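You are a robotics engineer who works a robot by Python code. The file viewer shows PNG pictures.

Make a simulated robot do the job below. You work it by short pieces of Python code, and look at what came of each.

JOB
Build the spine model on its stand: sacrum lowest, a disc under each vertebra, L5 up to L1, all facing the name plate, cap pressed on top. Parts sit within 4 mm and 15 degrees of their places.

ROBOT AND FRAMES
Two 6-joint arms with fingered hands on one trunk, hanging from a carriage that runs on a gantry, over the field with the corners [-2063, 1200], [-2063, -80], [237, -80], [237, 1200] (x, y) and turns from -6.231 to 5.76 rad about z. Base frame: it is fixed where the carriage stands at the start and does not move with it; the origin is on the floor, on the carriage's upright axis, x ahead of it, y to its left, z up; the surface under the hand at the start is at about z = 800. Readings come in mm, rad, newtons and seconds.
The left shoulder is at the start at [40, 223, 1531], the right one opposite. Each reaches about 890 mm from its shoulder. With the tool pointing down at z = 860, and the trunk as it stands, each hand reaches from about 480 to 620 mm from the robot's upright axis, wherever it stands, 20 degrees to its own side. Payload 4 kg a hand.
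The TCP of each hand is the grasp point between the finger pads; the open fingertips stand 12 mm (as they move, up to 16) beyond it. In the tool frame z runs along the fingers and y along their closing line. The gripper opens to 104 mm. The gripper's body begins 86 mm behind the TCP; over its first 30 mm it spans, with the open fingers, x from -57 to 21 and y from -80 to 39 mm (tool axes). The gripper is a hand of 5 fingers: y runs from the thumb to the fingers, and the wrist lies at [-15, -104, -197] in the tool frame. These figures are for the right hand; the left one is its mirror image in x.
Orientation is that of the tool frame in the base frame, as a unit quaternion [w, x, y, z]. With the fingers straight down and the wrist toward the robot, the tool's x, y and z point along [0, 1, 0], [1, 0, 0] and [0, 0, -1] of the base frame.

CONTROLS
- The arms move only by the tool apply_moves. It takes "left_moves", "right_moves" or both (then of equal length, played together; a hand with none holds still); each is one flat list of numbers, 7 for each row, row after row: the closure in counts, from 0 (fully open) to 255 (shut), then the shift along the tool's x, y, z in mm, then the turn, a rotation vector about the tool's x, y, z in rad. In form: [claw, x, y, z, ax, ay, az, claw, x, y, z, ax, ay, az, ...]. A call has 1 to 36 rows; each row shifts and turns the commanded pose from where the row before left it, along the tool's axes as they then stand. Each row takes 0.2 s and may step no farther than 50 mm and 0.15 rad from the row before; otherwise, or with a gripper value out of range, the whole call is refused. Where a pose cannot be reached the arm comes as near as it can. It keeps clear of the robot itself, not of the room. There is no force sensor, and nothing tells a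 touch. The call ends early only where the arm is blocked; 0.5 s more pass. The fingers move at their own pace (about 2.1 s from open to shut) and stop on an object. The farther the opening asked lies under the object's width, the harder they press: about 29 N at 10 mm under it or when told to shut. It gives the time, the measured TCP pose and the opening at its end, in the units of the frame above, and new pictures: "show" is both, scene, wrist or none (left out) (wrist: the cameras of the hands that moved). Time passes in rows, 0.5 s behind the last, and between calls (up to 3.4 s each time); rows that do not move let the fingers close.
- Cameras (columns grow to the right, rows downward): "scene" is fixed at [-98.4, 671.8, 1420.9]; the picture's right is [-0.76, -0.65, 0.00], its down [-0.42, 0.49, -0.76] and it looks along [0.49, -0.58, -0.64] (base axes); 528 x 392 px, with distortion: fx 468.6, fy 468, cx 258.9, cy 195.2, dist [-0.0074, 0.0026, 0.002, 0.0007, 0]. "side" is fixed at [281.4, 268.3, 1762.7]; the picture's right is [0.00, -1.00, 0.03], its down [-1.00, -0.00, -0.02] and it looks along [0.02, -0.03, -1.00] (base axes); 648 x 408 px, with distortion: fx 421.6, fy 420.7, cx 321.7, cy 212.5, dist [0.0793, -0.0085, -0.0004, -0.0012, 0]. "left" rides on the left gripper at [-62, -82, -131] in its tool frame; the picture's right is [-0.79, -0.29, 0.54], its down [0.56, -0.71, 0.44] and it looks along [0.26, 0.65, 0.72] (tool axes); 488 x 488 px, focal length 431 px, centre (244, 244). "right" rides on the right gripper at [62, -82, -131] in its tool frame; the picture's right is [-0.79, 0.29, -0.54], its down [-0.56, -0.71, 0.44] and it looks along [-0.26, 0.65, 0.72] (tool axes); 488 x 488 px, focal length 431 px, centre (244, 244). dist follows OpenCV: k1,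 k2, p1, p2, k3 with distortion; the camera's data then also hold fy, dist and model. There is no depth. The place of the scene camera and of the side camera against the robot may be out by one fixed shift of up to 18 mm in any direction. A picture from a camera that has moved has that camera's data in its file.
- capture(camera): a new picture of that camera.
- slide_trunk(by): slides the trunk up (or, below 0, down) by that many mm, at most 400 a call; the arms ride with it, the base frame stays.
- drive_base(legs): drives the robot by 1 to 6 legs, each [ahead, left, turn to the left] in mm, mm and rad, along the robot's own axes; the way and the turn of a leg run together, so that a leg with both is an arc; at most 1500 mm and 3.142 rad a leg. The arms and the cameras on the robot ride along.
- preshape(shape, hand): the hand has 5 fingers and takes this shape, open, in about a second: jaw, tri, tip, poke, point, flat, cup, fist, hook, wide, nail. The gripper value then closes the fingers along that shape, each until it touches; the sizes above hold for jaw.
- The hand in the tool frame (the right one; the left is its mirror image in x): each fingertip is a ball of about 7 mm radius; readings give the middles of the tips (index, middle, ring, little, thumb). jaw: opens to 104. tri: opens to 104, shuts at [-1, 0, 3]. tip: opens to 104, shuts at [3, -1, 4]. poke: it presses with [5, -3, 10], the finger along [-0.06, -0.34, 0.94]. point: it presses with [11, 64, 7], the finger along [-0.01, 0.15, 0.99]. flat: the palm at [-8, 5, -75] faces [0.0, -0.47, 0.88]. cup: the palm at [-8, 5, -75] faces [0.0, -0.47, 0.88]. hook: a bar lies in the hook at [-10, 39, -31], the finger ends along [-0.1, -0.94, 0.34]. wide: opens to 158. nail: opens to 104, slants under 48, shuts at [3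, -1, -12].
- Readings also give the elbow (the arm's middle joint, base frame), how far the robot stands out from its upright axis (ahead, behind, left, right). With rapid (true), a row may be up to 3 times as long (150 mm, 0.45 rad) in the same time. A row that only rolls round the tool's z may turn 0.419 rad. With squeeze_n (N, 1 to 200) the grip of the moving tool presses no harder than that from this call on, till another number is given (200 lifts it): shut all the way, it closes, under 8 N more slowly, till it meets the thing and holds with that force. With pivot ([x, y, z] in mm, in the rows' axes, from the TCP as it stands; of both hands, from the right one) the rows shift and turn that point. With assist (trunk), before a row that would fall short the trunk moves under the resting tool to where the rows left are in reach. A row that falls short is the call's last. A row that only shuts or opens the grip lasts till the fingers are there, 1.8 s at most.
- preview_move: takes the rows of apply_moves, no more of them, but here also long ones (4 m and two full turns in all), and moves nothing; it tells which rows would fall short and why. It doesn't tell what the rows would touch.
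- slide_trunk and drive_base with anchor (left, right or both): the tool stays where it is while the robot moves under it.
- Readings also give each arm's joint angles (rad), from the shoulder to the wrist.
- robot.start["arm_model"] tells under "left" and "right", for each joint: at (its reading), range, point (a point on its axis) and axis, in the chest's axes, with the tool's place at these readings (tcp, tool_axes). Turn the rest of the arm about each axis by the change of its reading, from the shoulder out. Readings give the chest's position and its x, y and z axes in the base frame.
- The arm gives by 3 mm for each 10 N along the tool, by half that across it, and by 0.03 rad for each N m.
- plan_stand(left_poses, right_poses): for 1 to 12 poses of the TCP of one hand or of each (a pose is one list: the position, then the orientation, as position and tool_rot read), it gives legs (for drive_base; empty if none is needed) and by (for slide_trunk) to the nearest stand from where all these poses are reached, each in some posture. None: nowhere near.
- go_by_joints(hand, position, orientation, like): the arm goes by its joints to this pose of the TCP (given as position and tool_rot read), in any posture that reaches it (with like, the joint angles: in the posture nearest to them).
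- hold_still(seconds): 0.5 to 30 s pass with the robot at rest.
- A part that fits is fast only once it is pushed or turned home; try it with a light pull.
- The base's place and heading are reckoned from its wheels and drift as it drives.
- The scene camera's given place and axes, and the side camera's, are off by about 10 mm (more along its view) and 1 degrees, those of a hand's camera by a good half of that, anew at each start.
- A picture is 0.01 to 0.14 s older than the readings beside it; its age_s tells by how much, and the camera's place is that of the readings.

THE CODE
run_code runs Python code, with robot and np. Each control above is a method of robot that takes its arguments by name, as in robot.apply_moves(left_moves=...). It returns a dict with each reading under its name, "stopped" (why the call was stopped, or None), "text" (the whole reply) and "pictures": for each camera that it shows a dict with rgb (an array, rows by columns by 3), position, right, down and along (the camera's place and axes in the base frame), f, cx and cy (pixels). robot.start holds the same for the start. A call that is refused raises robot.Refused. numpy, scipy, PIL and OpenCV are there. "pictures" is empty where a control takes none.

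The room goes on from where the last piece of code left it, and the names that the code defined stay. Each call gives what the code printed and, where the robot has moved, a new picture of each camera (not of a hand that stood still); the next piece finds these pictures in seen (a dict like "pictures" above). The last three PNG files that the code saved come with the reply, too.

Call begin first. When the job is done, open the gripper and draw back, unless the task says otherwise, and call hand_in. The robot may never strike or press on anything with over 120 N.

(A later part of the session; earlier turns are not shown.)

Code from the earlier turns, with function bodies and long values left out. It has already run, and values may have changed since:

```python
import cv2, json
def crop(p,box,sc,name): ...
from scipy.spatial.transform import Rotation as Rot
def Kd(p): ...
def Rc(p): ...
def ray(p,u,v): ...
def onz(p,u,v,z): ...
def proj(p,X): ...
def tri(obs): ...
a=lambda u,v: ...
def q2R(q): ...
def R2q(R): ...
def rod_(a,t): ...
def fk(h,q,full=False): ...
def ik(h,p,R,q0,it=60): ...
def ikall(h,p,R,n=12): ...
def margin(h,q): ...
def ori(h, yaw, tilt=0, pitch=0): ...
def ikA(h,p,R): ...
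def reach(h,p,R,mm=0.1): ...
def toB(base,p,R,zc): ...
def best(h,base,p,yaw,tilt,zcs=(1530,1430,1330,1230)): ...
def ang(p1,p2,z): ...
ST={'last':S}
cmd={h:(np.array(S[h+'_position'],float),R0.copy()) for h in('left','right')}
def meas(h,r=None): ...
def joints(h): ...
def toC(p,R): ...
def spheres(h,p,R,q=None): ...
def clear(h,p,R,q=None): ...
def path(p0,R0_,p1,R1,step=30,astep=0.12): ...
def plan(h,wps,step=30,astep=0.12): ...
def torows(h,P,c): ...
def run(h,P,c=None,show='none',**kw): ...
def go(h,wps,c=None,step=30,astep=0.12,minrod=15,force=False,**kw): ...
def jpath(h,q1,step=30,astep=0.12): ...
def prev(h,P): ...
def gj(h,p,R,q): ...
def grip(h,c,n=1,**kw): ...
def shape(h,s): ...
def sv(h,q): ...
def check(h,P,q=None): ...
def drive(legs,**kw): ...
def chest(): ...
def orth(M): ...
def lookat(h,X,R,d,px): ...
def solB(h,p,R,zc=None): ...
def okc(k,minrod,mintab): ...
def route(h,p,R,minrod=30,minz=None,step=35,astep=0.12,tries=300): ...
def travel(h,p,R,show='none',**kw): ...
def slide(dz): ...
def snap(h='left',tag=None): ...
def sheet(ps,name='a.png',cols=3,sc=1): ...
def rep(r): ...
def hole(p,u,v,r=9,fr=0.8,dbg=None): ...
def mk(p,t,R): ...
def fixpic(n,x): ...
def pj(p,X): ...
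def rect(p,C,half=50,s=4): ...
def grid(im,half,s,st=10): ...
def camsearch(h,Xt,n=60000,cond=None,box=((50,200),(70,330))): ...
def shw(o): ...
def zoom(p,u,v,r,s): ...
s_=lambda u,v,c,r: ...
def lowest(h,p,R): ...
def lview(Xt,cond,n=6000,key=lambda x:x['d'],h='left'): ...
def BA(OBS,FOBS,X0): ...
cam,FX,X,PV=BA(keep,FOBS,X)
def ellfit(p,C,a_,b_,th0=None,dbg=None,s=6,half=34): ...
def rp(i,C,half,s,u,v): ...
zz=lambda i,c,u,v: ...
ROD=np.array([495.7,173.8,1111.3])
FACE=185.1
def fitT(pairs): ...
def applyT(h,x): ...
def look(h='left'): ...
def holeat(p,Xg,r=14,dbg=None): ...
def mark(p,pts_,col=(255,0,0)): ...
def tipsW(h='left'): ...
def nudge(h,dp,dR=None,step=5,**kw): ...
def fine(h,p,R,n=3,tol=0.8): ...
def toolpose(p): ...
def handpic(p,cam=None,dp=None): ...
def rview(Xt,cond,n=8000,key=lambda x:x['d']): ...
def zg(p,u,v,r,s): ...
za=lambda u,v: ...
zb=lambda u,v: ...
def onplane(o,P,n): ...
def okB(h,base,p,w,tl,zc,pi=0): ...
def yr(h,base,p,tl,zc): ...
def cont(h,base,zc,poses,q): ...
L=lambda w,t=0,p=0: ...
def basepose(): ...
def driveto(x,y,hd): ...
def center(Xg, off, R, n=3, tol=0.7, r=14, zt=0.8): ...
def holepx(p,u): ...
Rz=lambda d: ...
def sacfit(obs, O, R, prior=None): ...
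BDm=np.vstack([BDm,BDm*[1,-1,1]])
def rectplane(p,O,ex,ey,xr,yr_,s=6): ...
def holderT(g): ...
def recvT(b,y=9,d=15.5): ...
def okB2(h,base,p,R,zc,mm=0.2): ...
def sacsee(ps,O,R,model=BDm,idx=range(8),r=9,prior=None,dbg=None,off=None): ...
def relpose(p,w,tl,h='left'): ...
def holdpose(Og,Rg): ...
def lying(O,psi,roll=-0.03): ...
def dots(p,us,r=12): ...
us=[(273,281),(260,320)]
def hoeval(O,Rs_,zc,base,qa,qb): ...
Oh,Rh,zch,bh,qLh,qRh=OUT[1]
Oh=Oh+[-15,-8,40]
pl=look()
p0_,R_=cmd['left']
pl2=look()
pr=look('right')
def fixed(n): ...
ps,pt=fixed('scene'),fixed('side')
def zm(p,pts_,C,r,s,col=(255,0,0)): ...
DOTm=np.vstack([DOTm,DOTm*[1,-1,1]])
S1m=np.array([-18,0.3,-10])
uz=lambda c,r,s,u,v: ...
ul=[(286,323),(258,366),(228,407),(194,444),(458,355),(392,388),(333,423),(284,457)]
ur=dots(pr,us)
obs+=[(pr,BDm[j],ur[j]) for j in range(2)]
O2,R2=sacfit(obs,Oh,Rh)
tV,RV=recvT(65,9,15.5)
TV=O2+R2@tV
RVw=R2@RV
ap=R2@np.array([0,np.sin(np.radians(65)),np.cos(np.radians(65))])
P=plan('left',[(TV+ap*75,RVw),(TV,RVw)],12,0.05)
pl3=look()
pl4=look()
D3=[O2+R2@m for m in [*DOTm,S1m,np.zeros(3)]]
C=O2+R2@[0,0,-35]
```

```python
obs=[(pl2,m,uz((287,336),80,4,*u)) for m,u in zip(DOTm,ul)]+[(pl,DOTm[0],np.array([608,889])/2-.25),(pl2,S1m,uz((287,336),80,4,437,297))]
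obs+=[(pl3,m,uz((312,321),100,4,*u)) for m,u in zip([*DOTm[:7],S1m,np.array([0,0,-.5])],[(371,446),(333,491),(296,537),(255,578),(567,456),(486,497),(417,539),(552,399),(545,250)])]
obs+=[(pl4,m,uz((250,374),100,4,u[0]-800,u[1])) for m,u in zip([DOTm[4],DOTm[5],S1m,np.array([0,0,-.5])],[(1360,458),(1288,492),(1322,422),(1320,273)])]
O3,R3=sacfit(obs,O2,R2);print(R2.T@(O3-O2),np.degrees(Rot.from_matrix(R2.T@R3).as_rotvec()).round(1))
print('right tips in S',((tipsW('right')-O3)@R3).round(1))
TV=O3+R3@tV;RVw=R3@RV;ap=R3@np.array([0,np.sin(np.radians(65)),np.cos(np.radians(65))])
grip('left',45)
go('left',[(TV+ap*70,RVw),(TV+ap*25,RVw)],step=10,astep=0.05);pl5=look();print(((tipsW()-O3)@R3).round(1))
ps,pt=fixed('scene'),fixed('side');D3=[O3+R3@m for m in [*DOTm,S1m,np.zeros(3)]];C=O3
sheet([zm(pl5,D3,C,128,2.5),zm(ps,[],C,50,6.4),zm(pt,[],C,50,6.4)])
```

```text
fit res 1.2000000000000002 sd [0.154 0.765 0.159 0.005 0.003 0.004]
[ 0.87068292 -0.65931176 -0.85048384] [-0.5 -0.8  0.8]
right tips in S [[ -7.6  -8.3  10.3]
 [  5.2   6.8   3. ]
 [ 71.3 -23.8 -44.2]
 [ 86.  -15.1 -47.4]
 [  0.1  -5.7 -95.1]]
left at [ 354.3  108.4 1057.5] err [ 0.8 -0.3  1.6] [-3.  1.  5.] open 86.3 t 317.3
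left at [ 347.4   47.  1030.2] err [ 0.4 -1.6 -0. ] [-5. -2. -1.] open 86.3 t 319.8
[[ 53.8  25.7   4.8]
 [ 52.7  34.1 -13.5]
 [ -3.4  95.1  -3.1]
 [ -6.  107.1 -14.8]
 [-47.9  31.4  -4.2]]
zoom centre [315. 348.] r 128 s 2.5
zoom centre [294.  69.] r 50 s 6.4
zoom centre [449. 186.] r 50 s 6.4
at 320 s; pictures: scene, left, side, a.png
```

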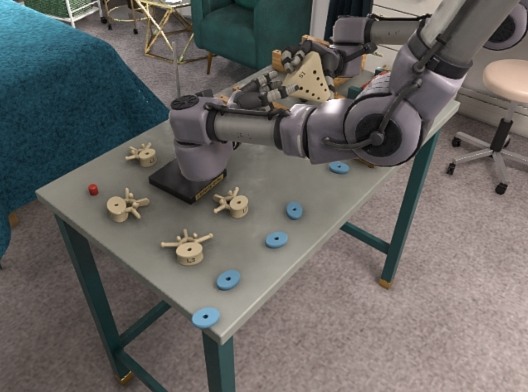

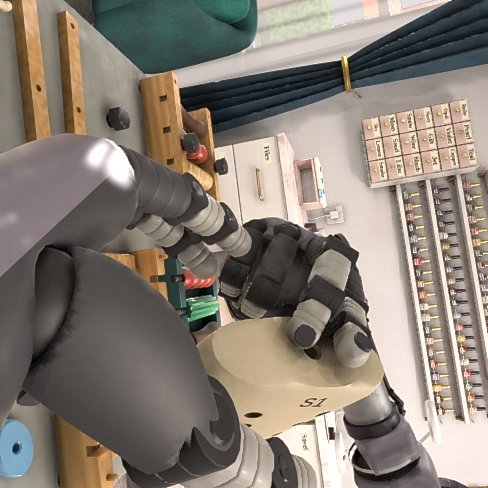

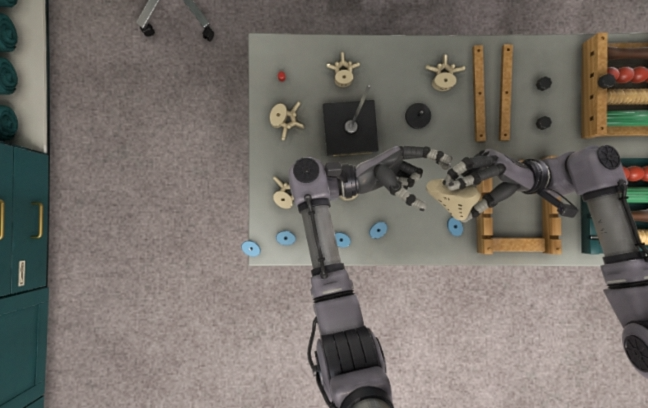

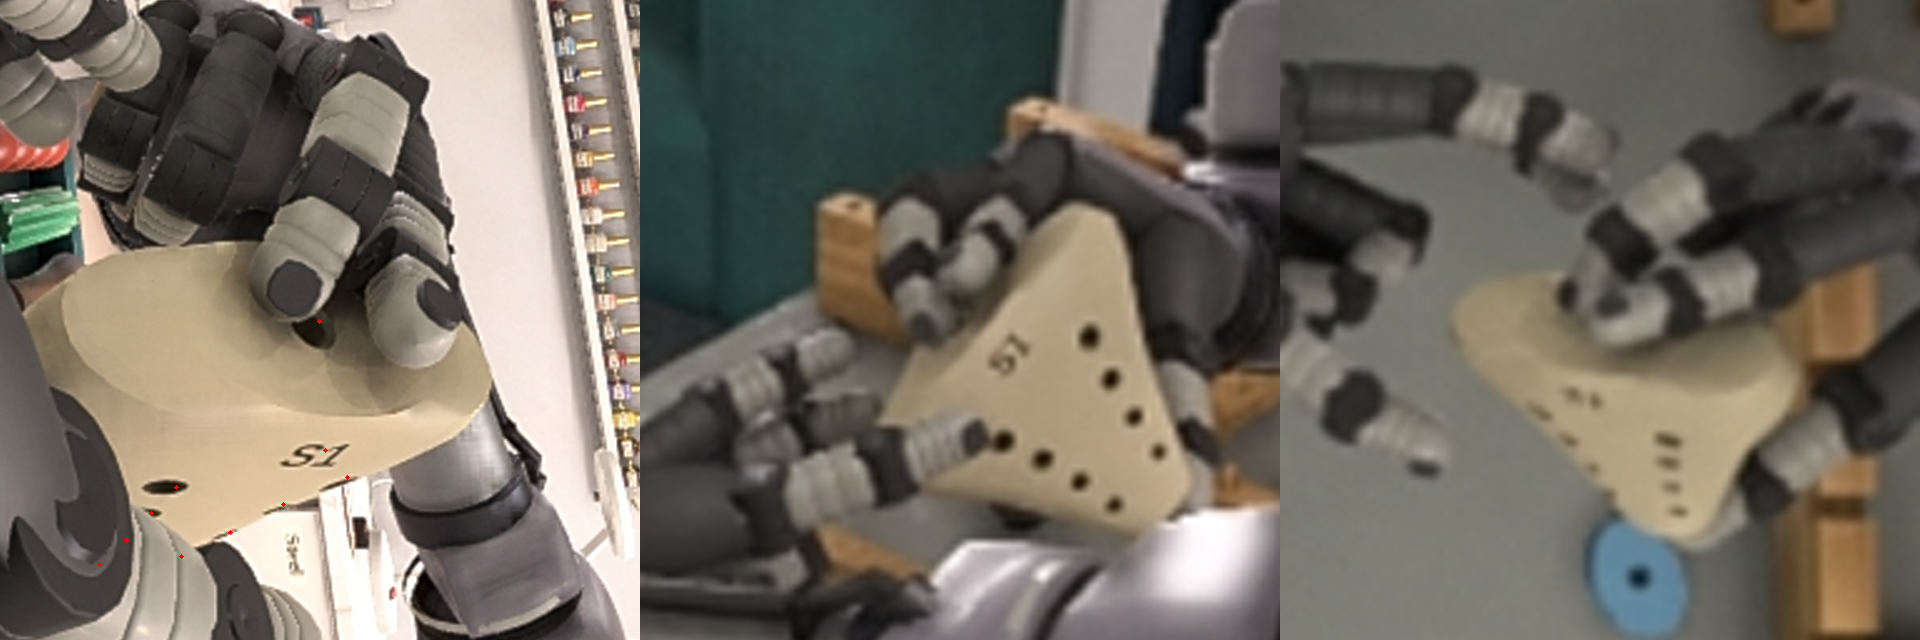

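```python
o5=[(pl5,m,uz((315,348),128,2.5,*u)) for m,u in zip([DOTm[0],S1m,np.array([0,0,-.5])],[(165,486),(312,455),(314,328)])]
O4,R4=sacfit(obs+o5*4,O3,R3);print(R3.T@(O4-O3),np.degrees(Rot.from_matrix(R3.T@R4).as_rotvec()).round(1))
O5,R5=sacfit(o5,O4,R4,prior=np.array([1,1,1,.004,.004,.004]));print(R4.T@(O5-O4))
print('right tips in S',((tipsW('right')-O5)@R5).round(1))
tV,RV=recvT(65,9.5,16);TV=O5+R5@tV;RVw=R5@RV
grip('left',115)
t,Rt=toolpose(pl5);P=plan('left',[(cmd['left'][0]+TV-t,RVw@Rt.T@cmd['left'][1])],5,0.02);print(check('left',P),prev('left',P))
run('left',P);pl6=look();print(((tipsW()-O5)@R5).round(1))
ps,pt=fixed('scene'),fixed('side');D3=[O5+R5@m for m in [*DOTm,S1m,np.zeros(3)]];C=O5
sheet([zm(pl6,D3,C,128,2.5),zm(ps,[],C,50,6.4),zm(pt,[],C,50,6.4)])
```

```text
fit res 3.08 sd [0.177 0.629 0.119 0.006 0.003 0.004]
[-0.78110098  1.33152308  0.1022779 ] [-2.  -1.1 -2.1]
  fit res 1.2400000000000002 sd [0.291 0.972 0.337 0.004 0.006 0.004]
[ 0.22955423 -0.02531074 -0.72382729]
right tips in S [[ -6.  -10.3   9.8]
 [  5.8   4.6   3.1]
 [ 72.  -20.6 -45.6]
 [ 86.2 -11.2 -48.9]
 [ -0.9  -3.7 -93.5]]
left at [ 347.5   47.  1030.2] err [ 0.5 -1.6 -0. ] [-6. -0.  0.] open 57.2 t 321.3
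{'err': 0.0, 'margin': 0.35, 'rod': 93, 'fing': 153, 'tab': 127, 'dq': 0.02, 'sv': 0.271, 'q': array([ 0.2 ,  0.04,  1.18,  1.69, -1.66,  0.25])} every row is in reach
left at [ 334.8   26.6 1036. ] err [-0.1 -2.6  0.2] [ 3. -4.  1.] open 57.5 t 322.8
[[ 36.2   3.7  -7.3]
 [ 37.5  11.8 -25.1]
 [ -5.2  71.9 -14.2]
 [ -8.   85.  -25.4]
 [-34.4   8.1 -15.3]]
zoom centre [288. 326.] r 128 s 2.5
zoom centre [294.  70.] r 50 s 6.4
zoom centre [448. 187.] r 50 s 6.4
at 323 s; pictures: scene, left, side, a.png
```

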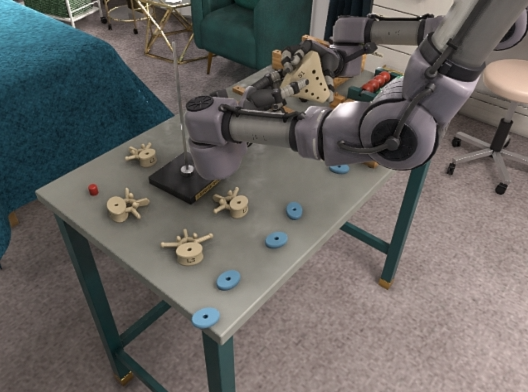

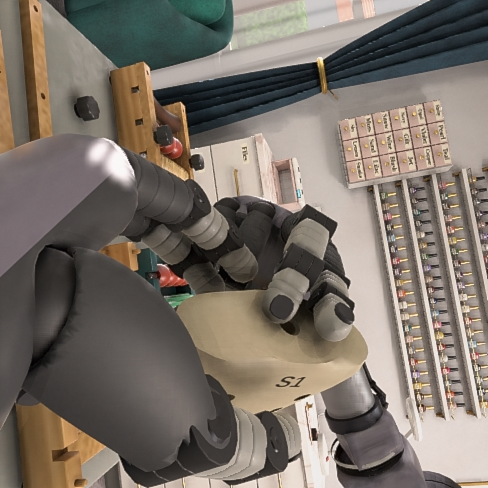

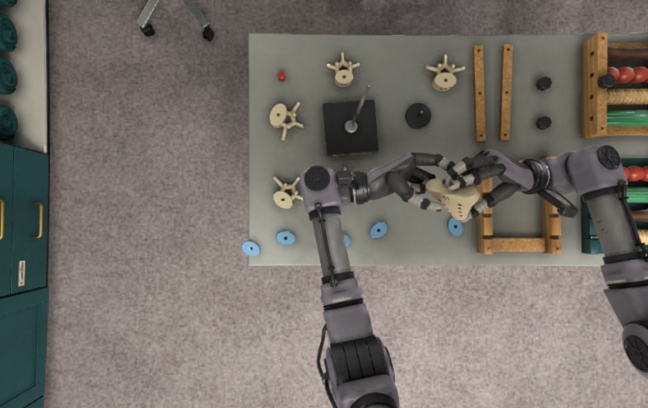

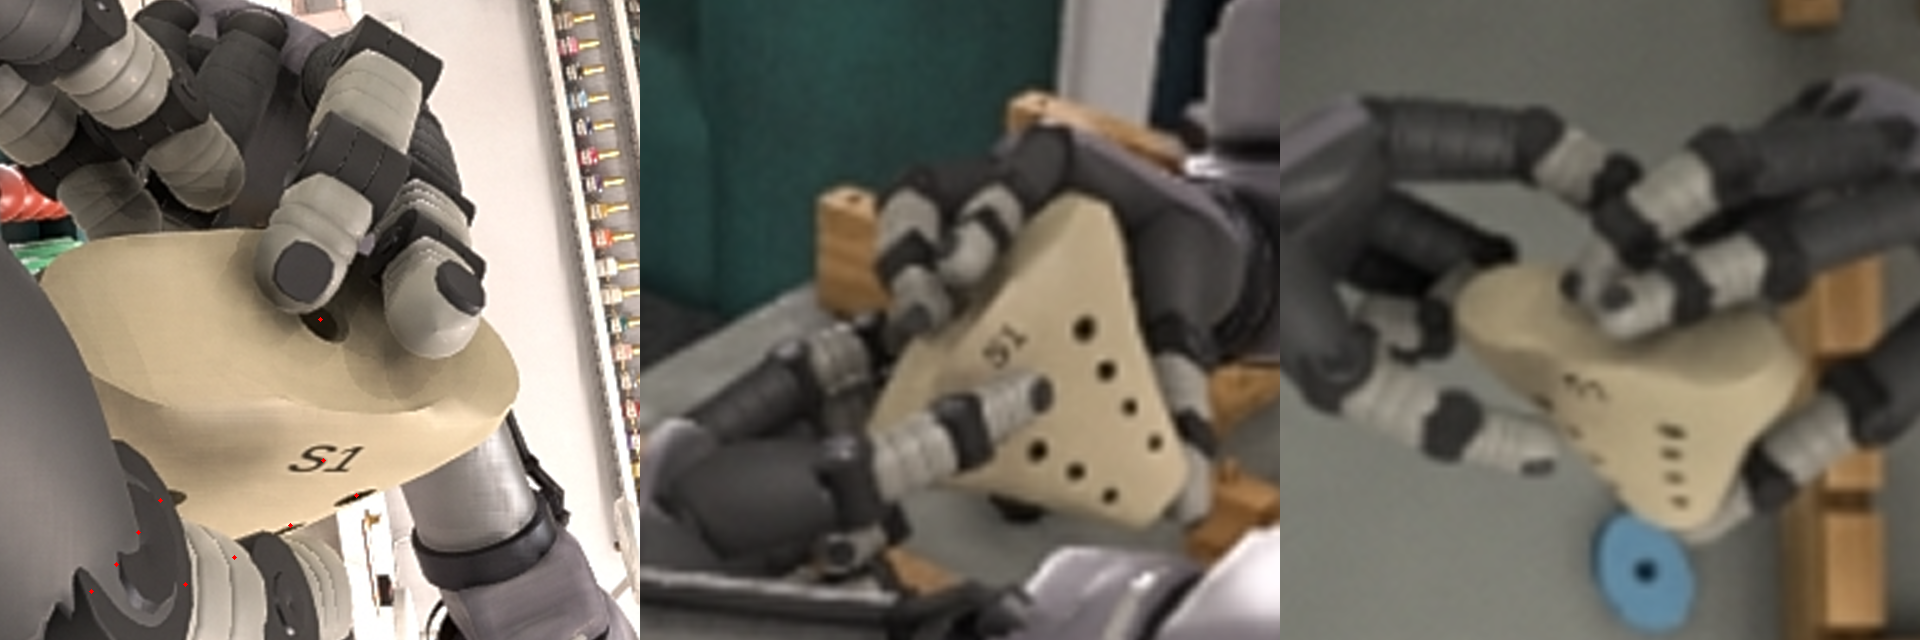

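```python
r=grip('left',255,n=2,squeeze_n=5);print(((tipsW()-O5)@R5).round(1));pa=look()
r=grip('left',255,n=4,squeeze_n=10);print(((tipsW()-O5)@R5).round(1));pb=look()
r=grip('right',18,n=2);print(r['right_fingertips']);pc=look()
ST['last']=robot.hold_still(seconds=4);pd=look();print(ST['last']['left_fingertips'],ST['last']['left_opening'])
sheet([zoom(q,288,326,128,3) for q in (pa,pb,pc,pd)],cols=2)
```

```text
left at [ 335.    26.5 1036. ] err [ 0.1 -2.7  0.2] [ 2. -4.  0.] open 30.5 t 324.9
[[ 24.    4.7  -9.1]
 [ 23.1  12.2 -25.2]
 [ -5.4  78.  -10.7]
 [ -7.   90.1 -24. ]
 [-23.1   8.8 -15.6]]
left at [ 335.    26.7 1035.9] err [ 0.1 -2.5  0.1] [ 3. -4.  1.] open 28.6 t 326.2
[[ 22.9   4.5  -9.9]
 [ 22.   12.4 -25.9]
 [ -2.7  81.5 -10.8]
 [ -5.5  93.2 -22.7]
 [-22.3   8.6 -15.4]]
right at [ 317.6    1.9 1030.5] err [-0.5  1.2  0.1] [ 6.  3. -4.] open 93.4 t 328.4
[[9.9, 50.5, 6.2], [-9.6, 50.8, 3.8], [-25.9, -5.9, -60.7], [-42.3, -9.4, -65.1], [0.0, -56.7, 1.3]]
[[-6.8, 21.1, 4.5], [10.5, 20.2, 4.4], [26.9, -4.3, -64.8], [42.6, -7.1, -70.4], [-0.1, -24.1, 3.0]] 27.4
at 332 s; pictures: scene, left, side, a.png
```

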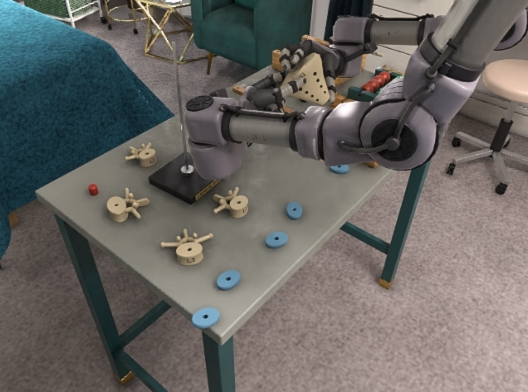

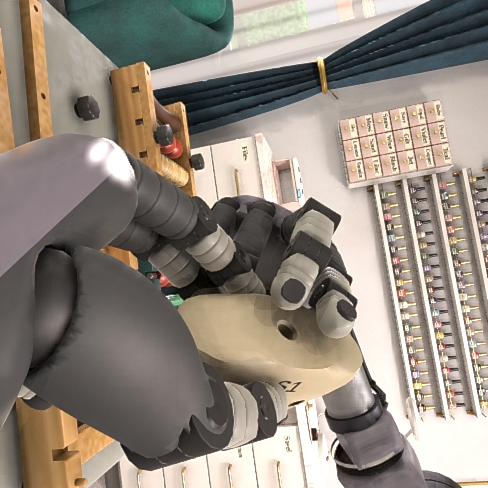

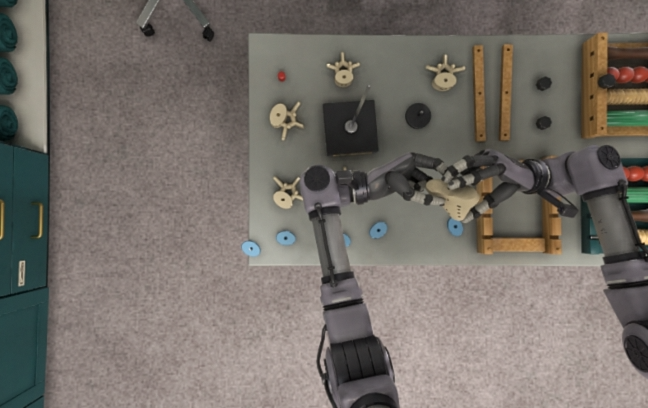

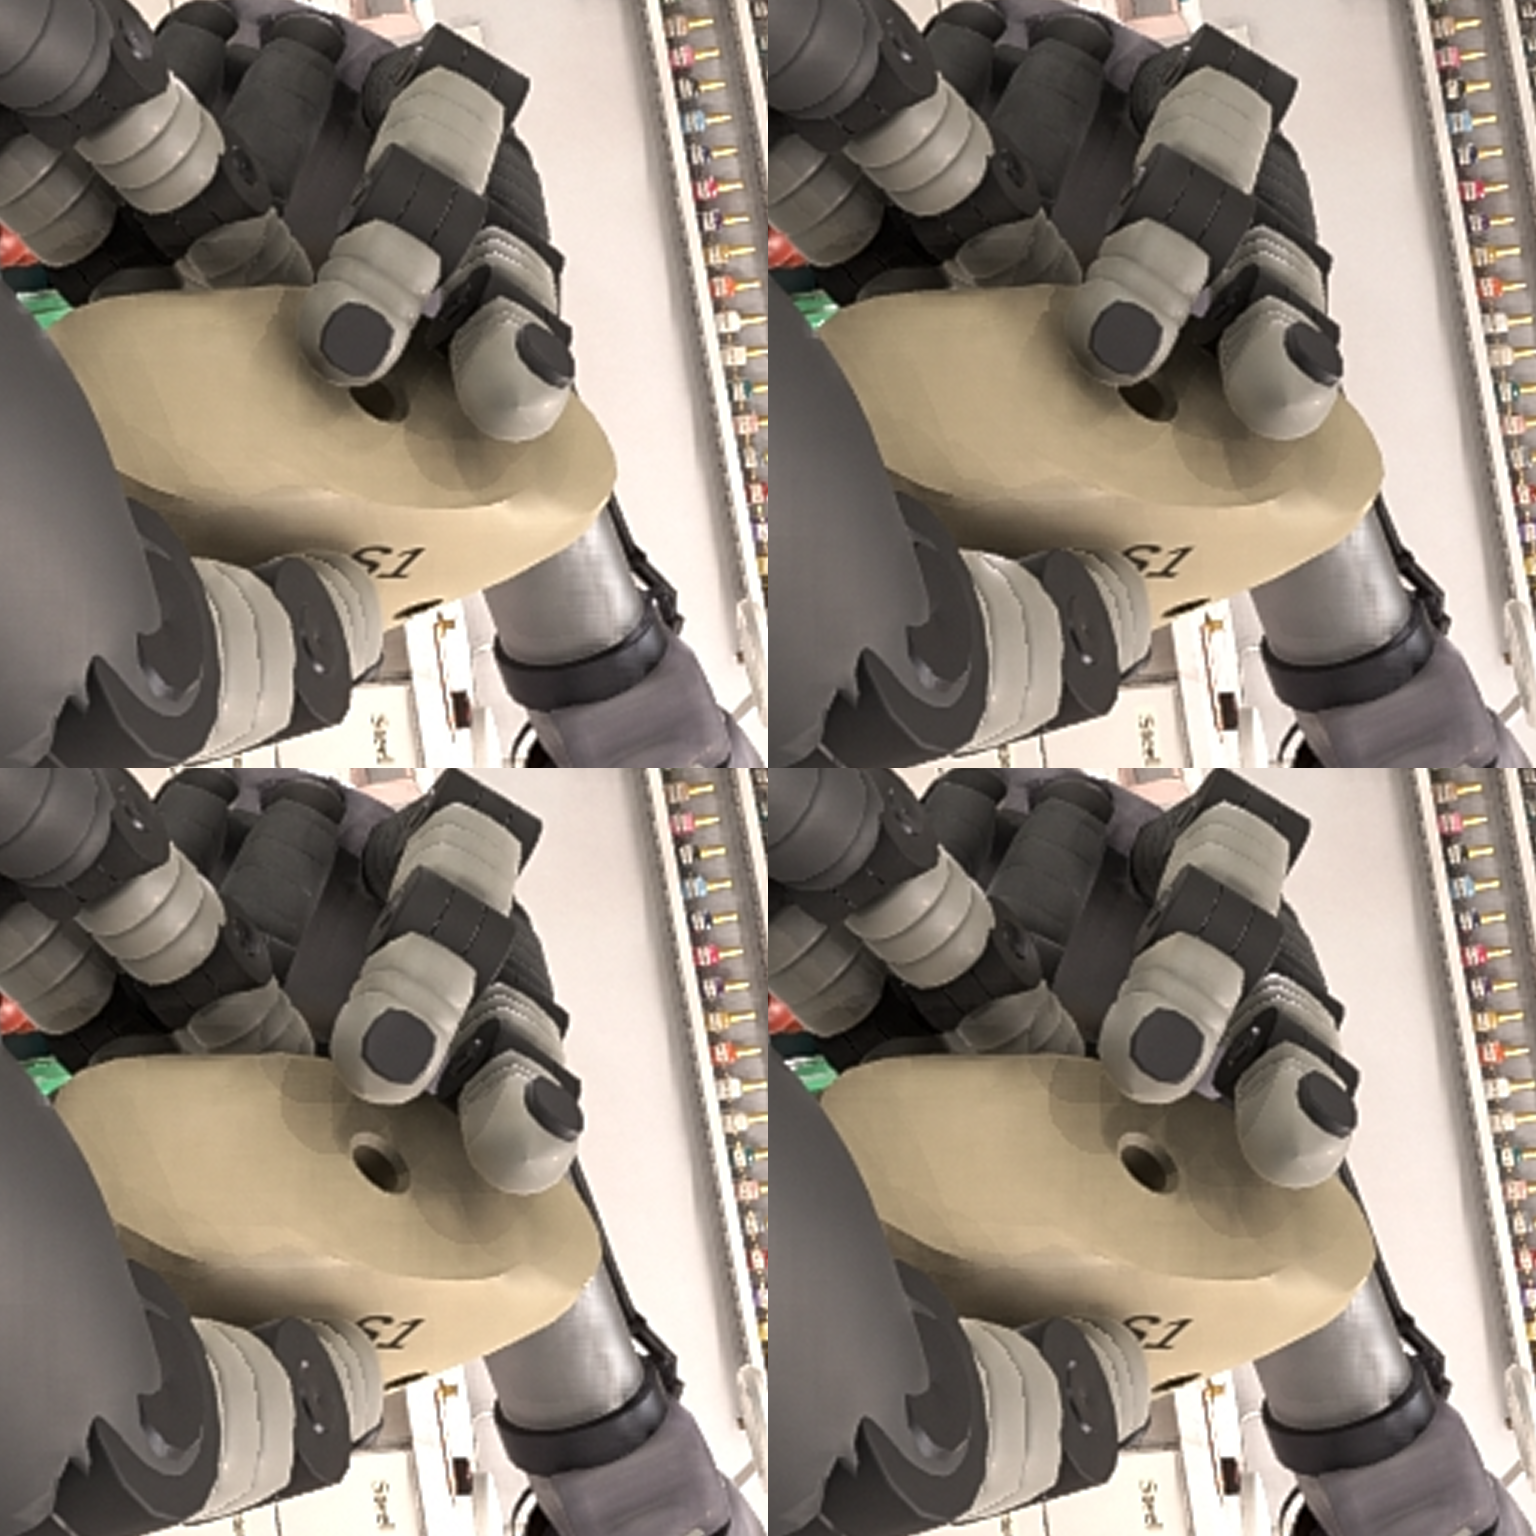

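```python
grip('right',0,n=2);q=look();u=holepx(q,(287,329));print(u)
ST['verb']=False
for k in range(3):
    p0_,R_=cmd['left']
    run('left',plan('left',[(p0_+R5@d,R_) for d in ([0,6,0],[0,-3,0],[0,6,0],[4,0,0],[-4,0,0],[4,0,0],[0,0,-3],[0,0,1],[0,0,-3],[0,0,0])],15))
    q=look();print(holepx(q,u).round(1),ST['last']['left_fingertips'][:2],ST['last']['left_opening'])
ST['verb']=True
p0_,R_=cmd['right'];P=plan('right',[(p0_-R_[:,2]*70,R_)],10);print(check('right',P),prev('right',P))
```

```text
right at [ 317.6    2.  1030.6] err [-0.5  1.3  0.2] [ 6.  3. -4.] open 103.5 t 333.6
[288.23461246 330.82809449]
[288.5 331.5] [[-6.8, 21.1, 4.5], [10.5, 20.2, 4.4]] 27.5
[288.6 331.5] [[-6.8, 21.1, 4.5], [10.5, 20.2, 4.4]] 26.8
[288.4 331.7] [[-6.8, 21.1, 4.5], [10.5, 20.2, 4.4]] 26.7
{'err': 0.0, 'margin': 0.45, 'rod': 234, 'fing': 204, 'tab': 122, 'dq': 0.03, 'sv': 0.305, 'q': array([ 0.12,  0.17,  1.26,  2.03, -1.56, -0.89])} every row is in reach
at 341 s; pictures: scene, right, side
```

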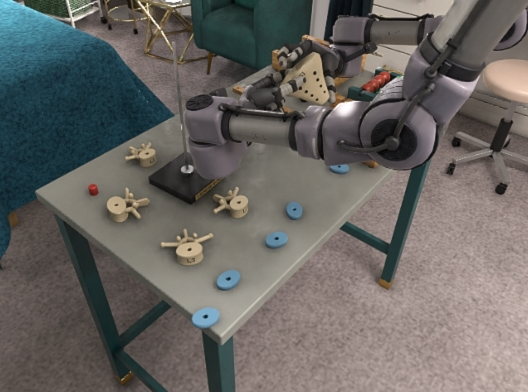

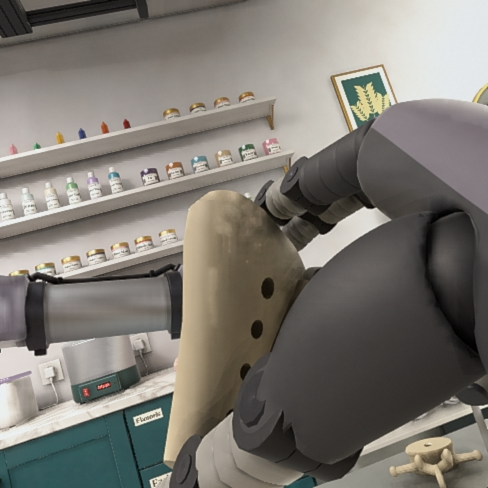

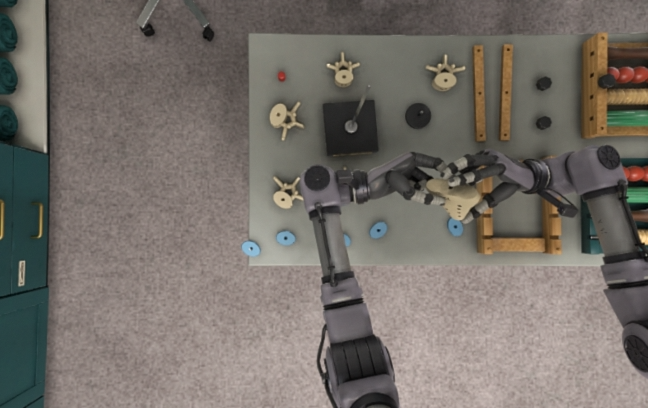

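```python
p0_,R_=cmd['right'];go('right',[(p0_-R_[:,2]*90,R_)],step=10)
pr=look('right');pl=look()
t,Rt=toolpose(pl);SinL=(Rt.T@(O5-t),Rt.T@R5)
sheet([mark(pr,[O5+R5@m for m in BDm]),pl],sc=2)
for w in (-20,0,10):
    Ru=Rz(w)@SinL[1].T
    P=plan('left',[((350,50,1060),Ru)],8,0.04);print(w,check('left',P))
```

```text
right at [ 362.5  -74.1 1045.4] err [-1.5  1.4  1.3] [ 3.  2. -6.] open 103.5 t 343.0
-20 {'err': 0.0, 'margin': 0.36, 'rod': 80, 'fing': 134, 'tab': 134, 'dq': 0.03, 'sv': 0.293, 'q': array([ 0.04,  0.02,  1.82,  1.21, -1.51,  0.06])}
0 {'err': 0.0, 'margin': 0.35, 'rod': 100, 'fing': 121, 'tab': 134, 'dq': 0.05, 'sv': 0.298, 'q': array([-0.16, -0.06,  2.02,  1.01, -1.23,  0.18])}
10 {'err': 0.0, 'margin': 0.25, 'rod': 104, 'fing': 119, 'tab': 134, 'dq': 0.05, 'sv': 0.298, 'q': array([-0.26, -0.15,  2.09,  0.87, -1.12,  0.22])}
at 343 s; pictures: scene, right, side, a.png
```

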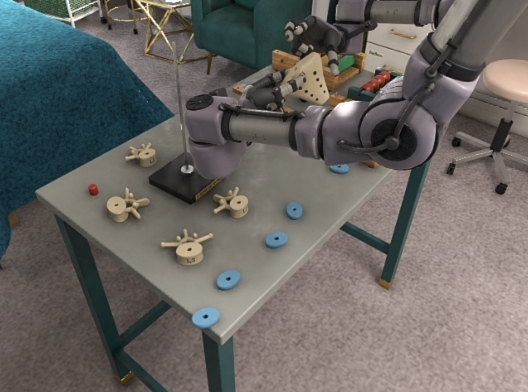

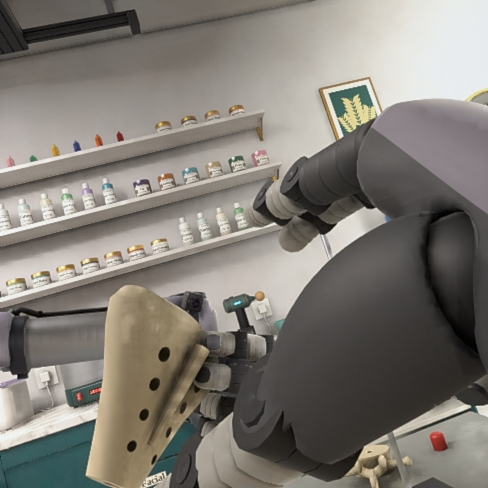

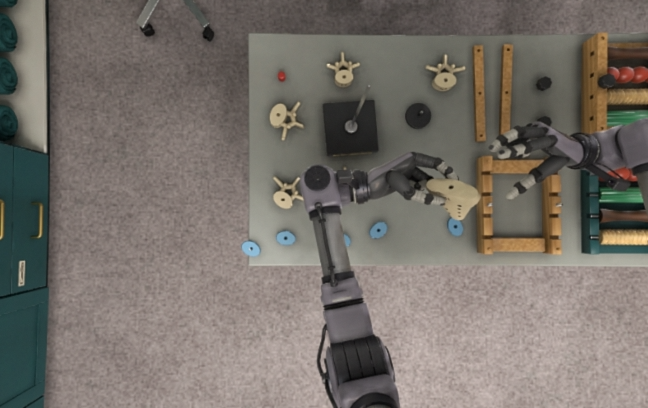

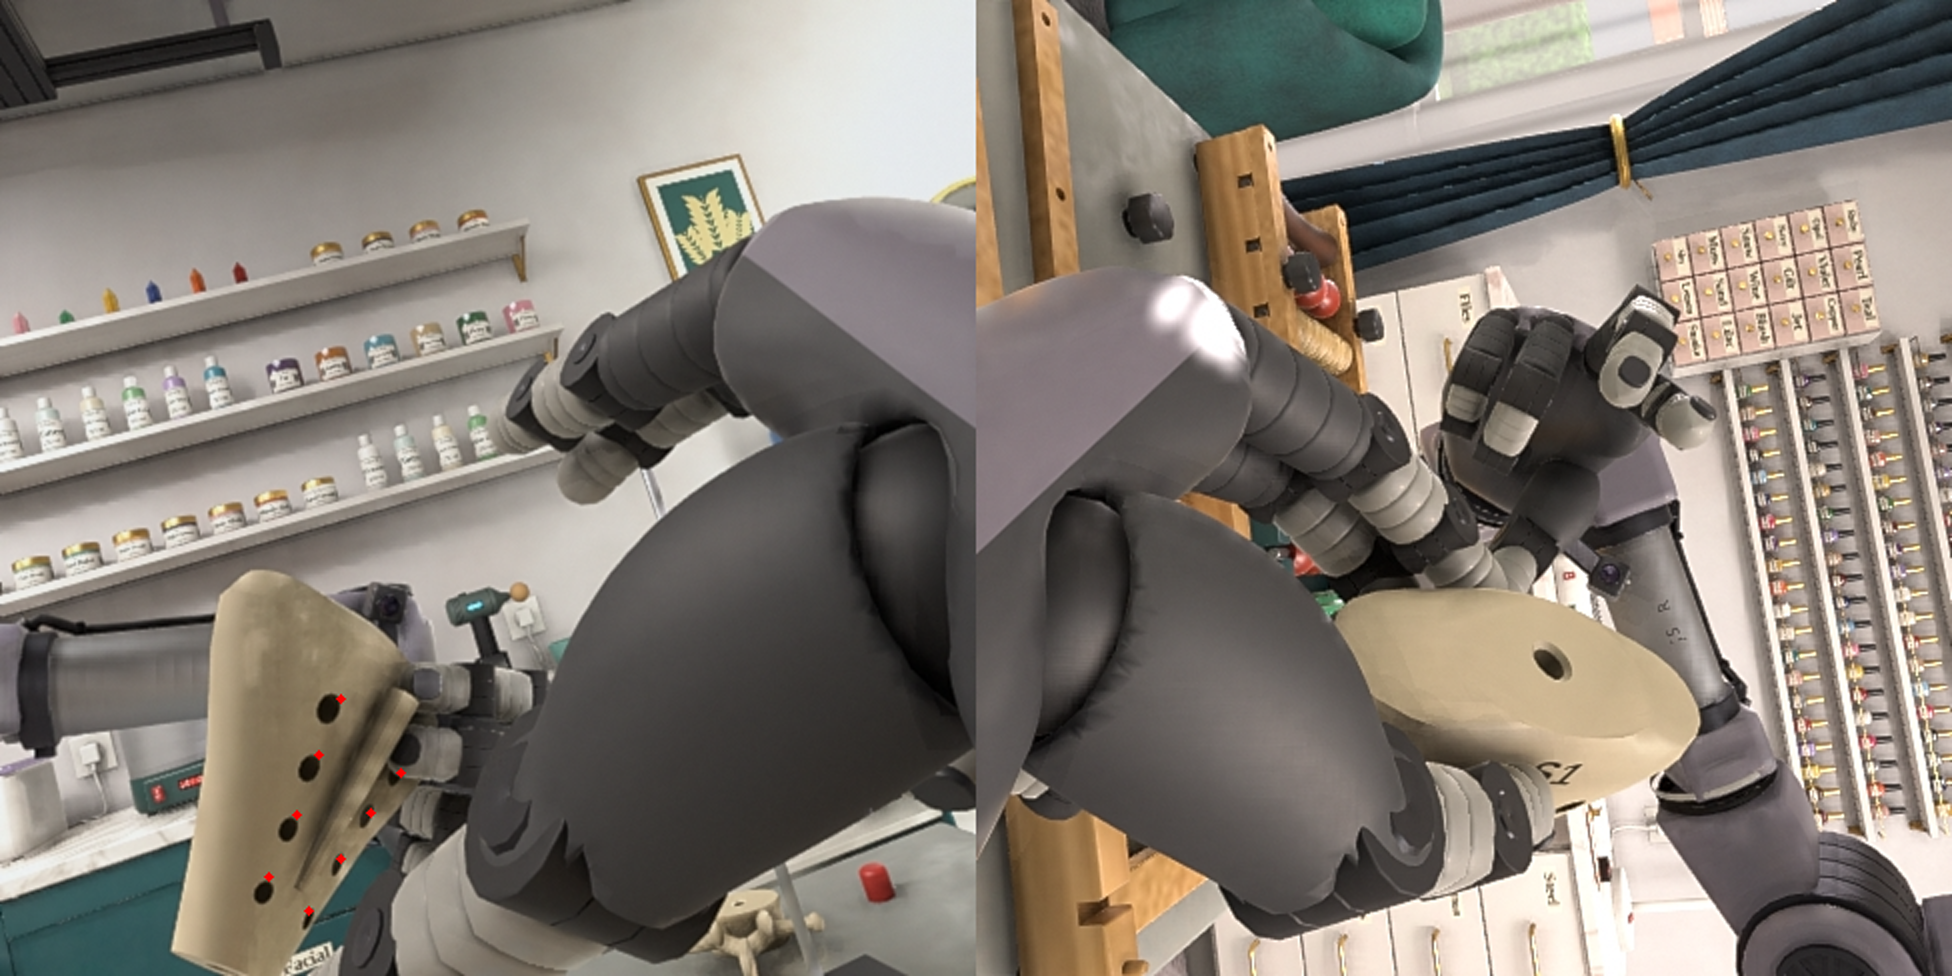

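```python
def intool(p,tl):
    t,R=tl;q=mk(p,R.T@(p['position']-t),R.T@Rc(p));return q
IH=[]
prT=intool(pr,toolpose(pl));plT=intool(pl,toolpose(pl))
for j,u in zip([0,1,2,3,5,6],[(328,708),(309,768),(288,828),(263,892),(367,816),(338,865)]): IH.append((prT,BDm[j],np.array(u)/2-.25))
IHL=[(plT,np.array([0,0,-.5]),np.array([1552.5-976,662])/2-.25)]
SinL=sacfit(IH+IHL,*SinL);print(SinL[0],SinL[1].round(3))
p0_,R_=cmd['right'];go('right',[(p0_+[-20,-110,10],R_)],step=20)
Ru=Rz(-25)@SinL[1].T
go('left',[((350,40,1060),Ru)],step=6,astep=0.035)
pl=look();pr=look('right');ps,pt=fixed('scene'),fixed('side');t,Rt=toolpose(pl);O,R=t+Rt@SinL[0],Rt@SinL[1];print(holepx(pl,(288,331)))
sheet([mark(pr,[O+R@m for m in [*BDm,np.array([0,0,-85])]]),zm(ps,[O+R@m for m in DOTm],O+[0,0,-40],49,5)],sc=2)
```

```text
fit res 1.32 sd [0.156 0.349 0.511 0.01  0.006 0.007]
[-15.80001635  -0.67598456   9.67081585] [[ 0.025  0.35  -0.936]
 [ 0.998  0.037  0.041]
 [ 0.049 -0.936 -0.349]]
right at [ 345.5 -187.1 1054.4] err [ 1.5 -1.6  0.3] [ 3.  2. -6.] open 103.5 t 344.7
left at [ 351.2   39.  1060.7] err [ 1.2 -1.   0.7] [-3.  4.  2.] open 26.7 t 349.7
[288.18588998 331.94555449]
zoom centre [291.  79.] r 49 s 5
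at 350 s; pictures: scene, right, left, side, a.png
```

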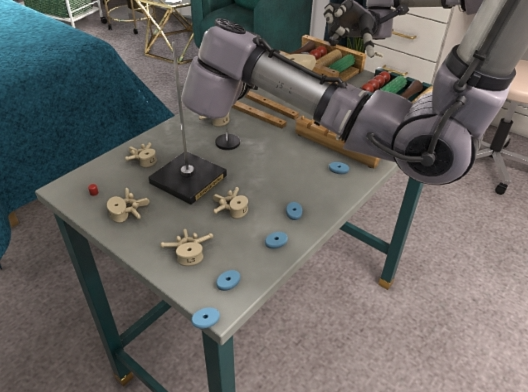

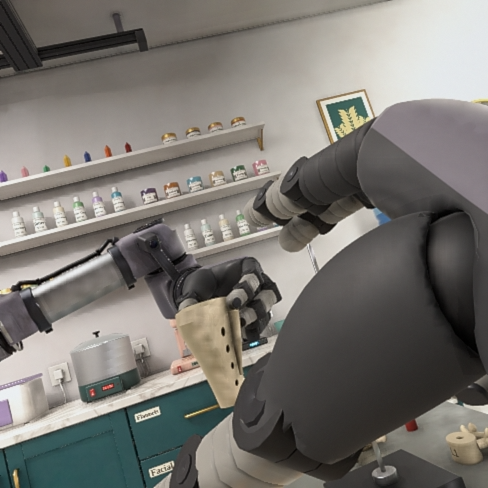

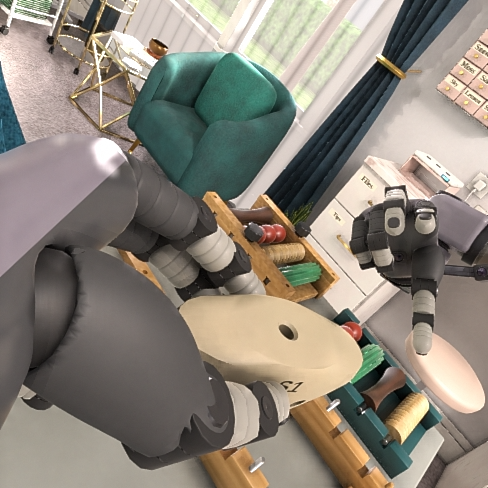

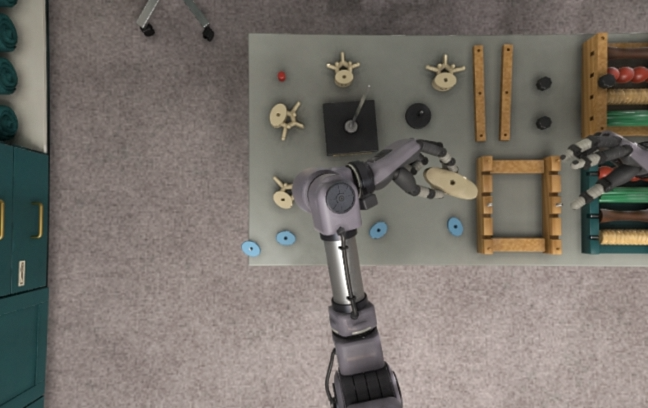

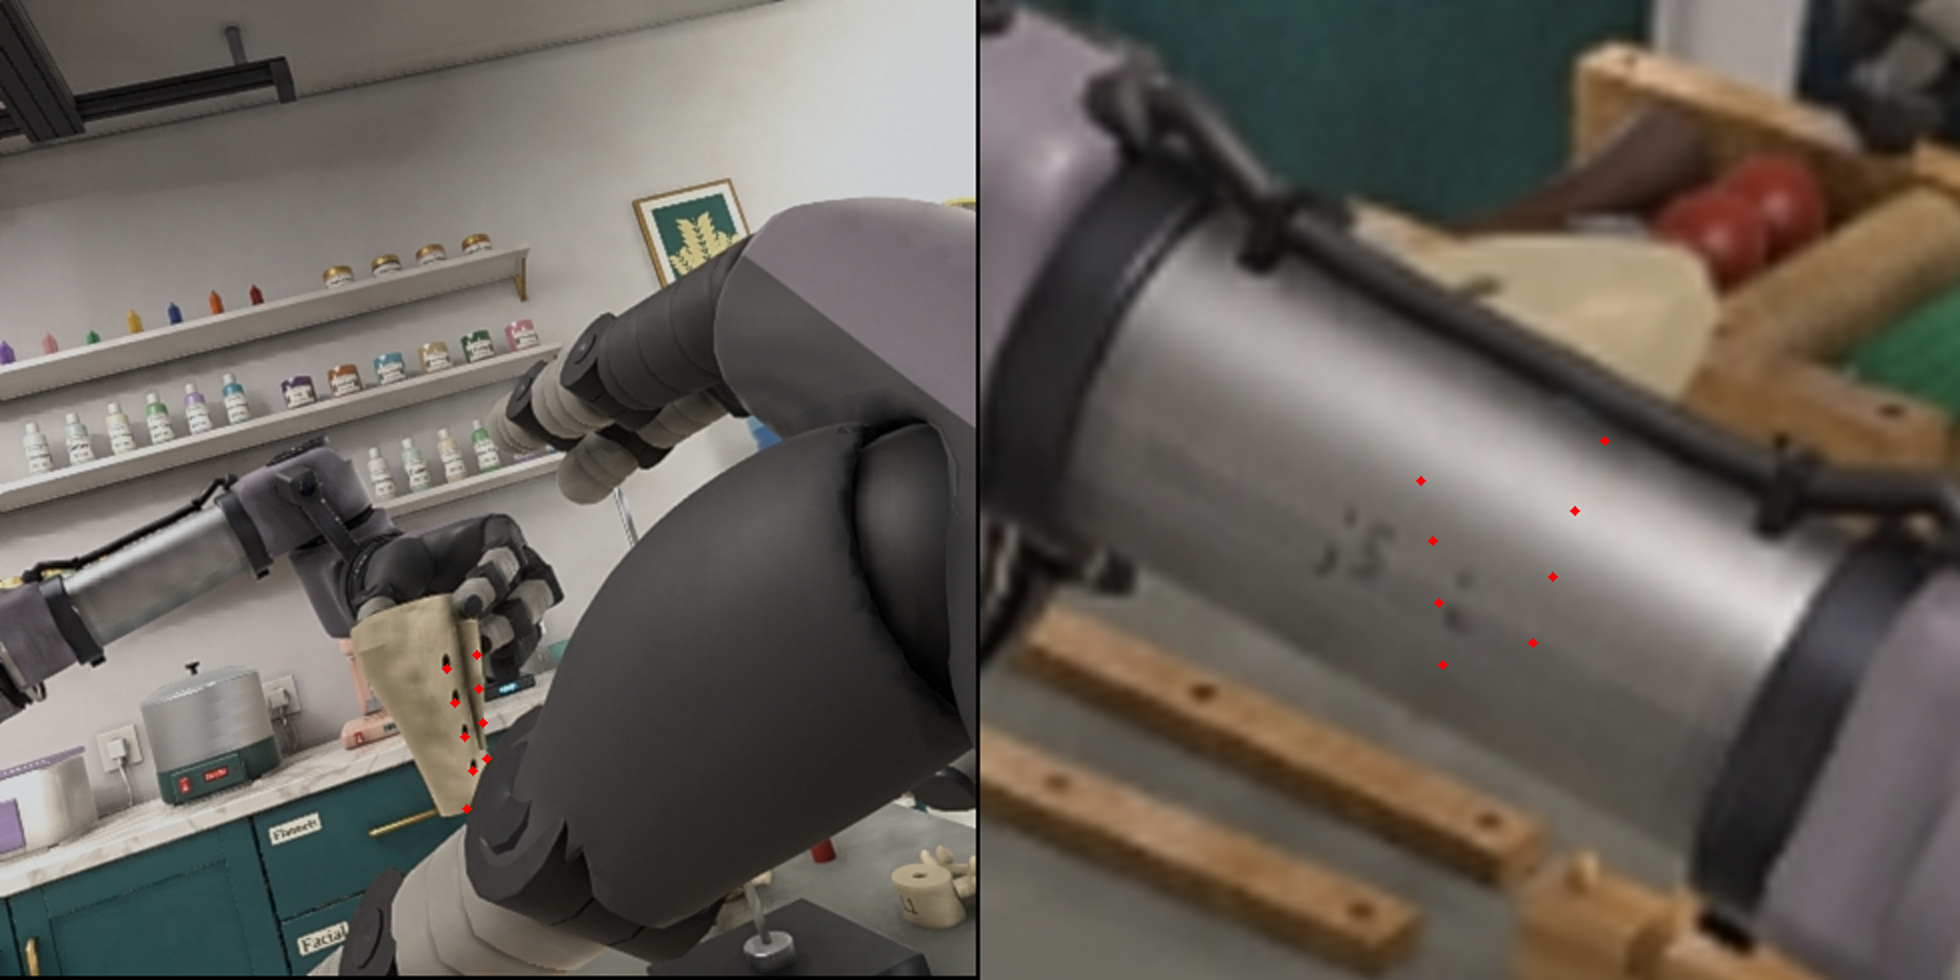

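```python
def sacpose(ztop,w=FACE-180,xy=None):
    R=Rz(w)@SinL[1].T;xy=ROD[:2] if xy is None else xy;return np.array([xy[0],xy[1],ztop])-R@SinL[0],R
for base in ((-40,-60,10),(0,-60,10),(40,-60,10),(0,-60,0),(40,0,10),(0,0,0)):
  for zc in (1540,1470):
    s=''
    for z in (1225,1150,1050,980,915):
        q=okB2('left',base,*sacpose(z),zc,0.1);s+=(f' {z}:m{margin("left",q[0]):.2f},s{sv("left",q[0]):.2f}' if q else f' {z}:-')
    print(base,zc,s)
print(clear('left',*sacpose(915)),lowest('left',*sacpose(915)))
```

```text
(-40, -60, 10) 1540  1225:m0.68,s0.34 1150:m0.65,s0.30 1050:m0.61,s0.19 980:- 915:-
(-40, -60, 10) 1470  1225:m0.67,s0.37 1150:m0.68,s0.34 1050:m0.64,s0.28 980:m0.61,s0.19 915:-
(0, -60, 10) 1540  1225:m0.68,s0.34 1150:m0.70,s0.31 1050:m0.65,s0.24 980:- 915:-
(0, -60, 10) 1470  1225:m0.53,s0.35 1150:m0.69,s0.34 1050:m0.68,s0.30 980:m0.65,s0.24 915:-
(40, -60, 10) 1540  1225:m0.55,s0.32 1150:m0.76,s0.31 1050:m0.69,s0.27 980:m0.65,s0.17 915:-
(40, -60, 10) 1470  1225:m0.40,s0.32 1150:m0.57,s0.32 1050:m0.73,s0.30 980:m0.69,s0.27 915:m0.65,s0.18
(0, -60, 0) 1540  1225:m0.56,s0.23 1150:m0.77,s0.24 1050:m0.84,s0.24 980:m0.77,s0.16 915:-
(0, -60, 0) 1470  1225:m0.41,s0.21 1150:m0.57,s0.23 1050:m0.88,s0.25 980:m0.84,s0.24 915:m0.78,s0.17
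(40, 0, 10) 1540  1225:m0.48,s0.35 1150:m0.57,s0.33 1050:m0.55,s0.28 980:m0.55,s0.21 915:-
(40, 0, 10) 1470  1225:m0.33,s0.33 1150:m0.49,s0.35 1050:m0.57,s0.32 980:m0.55,s0.28 915:m0.55,s0.21
(0, 0, 0) 1540  1225:m0.48,s0.28 1150:m0.68,s0.26 1050:m0.71,s0.24 980:m0.68,s0.19 915:-
(0, 0, 0) 1470  1225:m0.33,s0.29 1150:m0.49,s0.28 1050:m0.76,s0.26 980:m0.71,s0.24 915:m0.68,s0.20
(np.float64(75.78287194850938), np.float64(76.810584449271)) 851.9182895174932
at 350 s; pictures: none, as the robot has not moved
```

```python
views=[]
for w,pos in ((-65,(320,20,1110)),(25,(320,60,1110))):
    Ru=Rz(w)@SinL[1].T;P=plan('left',[(pos,Ru)],8,0.04);k=check('left',P);print(k,prev('left',P))
    if not okc(k,40,50) or 'every' not in prev('left',P):continue
    run('left',P);pl=look();pr=look('right');views.append((pl,pr))
ims=[]
for (pl,pr),M in zip(views,(BDm,DOTm)):
    t,Rt=toolpose(pl);O,R=t+Rt@SinL[0],Rt@SinL[1];print(holepx(pl,(288,331)));ims.append(zm(pr,[O+R@m for m in [*M,np.array([0,0,-85])]],O+[0,0,-42],80,5))
sheet(ims)
```

```text
{'err': 0.2192, 'margin': 0.0, 'rod': 19, 'fing': 148, 'tab': 236, 'dq': 0.04, 'sv': 0.384, 'q': array([ 0.4 , -0.13,  1.45,  1.32, -2.01, -0.09])} left hand would fall short: row 14, 15, 16, 17, 18 (row 14: joint 5 at its end (1 is at the shoulder); short by 4.0 mm and 0.035 rad; the last pose is in reach with the trunk moved by 50.0 mm; with assist the robot looks for a place from which the rows are in reach)
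{'err': 0.0, 'margin': 0.07, 'rod': 84, 'fing': 131, 'tab': 235, 'dq': 0.04, 'sv': 0.308, 'q': array([-0.49, -0.34,  2.34,  0.75, -0.96,  0.25])} left hand would fall short: row 21 (row 21: the arm would meet the robot's body; short by 4.0 mm and 0.035 rad; the last pose is in reach with the trunk moved by -50.0 mm; with assist the robot looks for a place from which the rows are in reach)
Traceback (most recent call last):
  File "code89", line 10, in <module>
    sheet(ims)
    ~~~~~^^^^^
  File "code18", line 10, in sheet
    H=max(i.shape[0] for i in ims);W=max(i.shape[1] for i in ims)
ValueError: max() iterable argument is empty
at 350 s; pictures: scene, side
```

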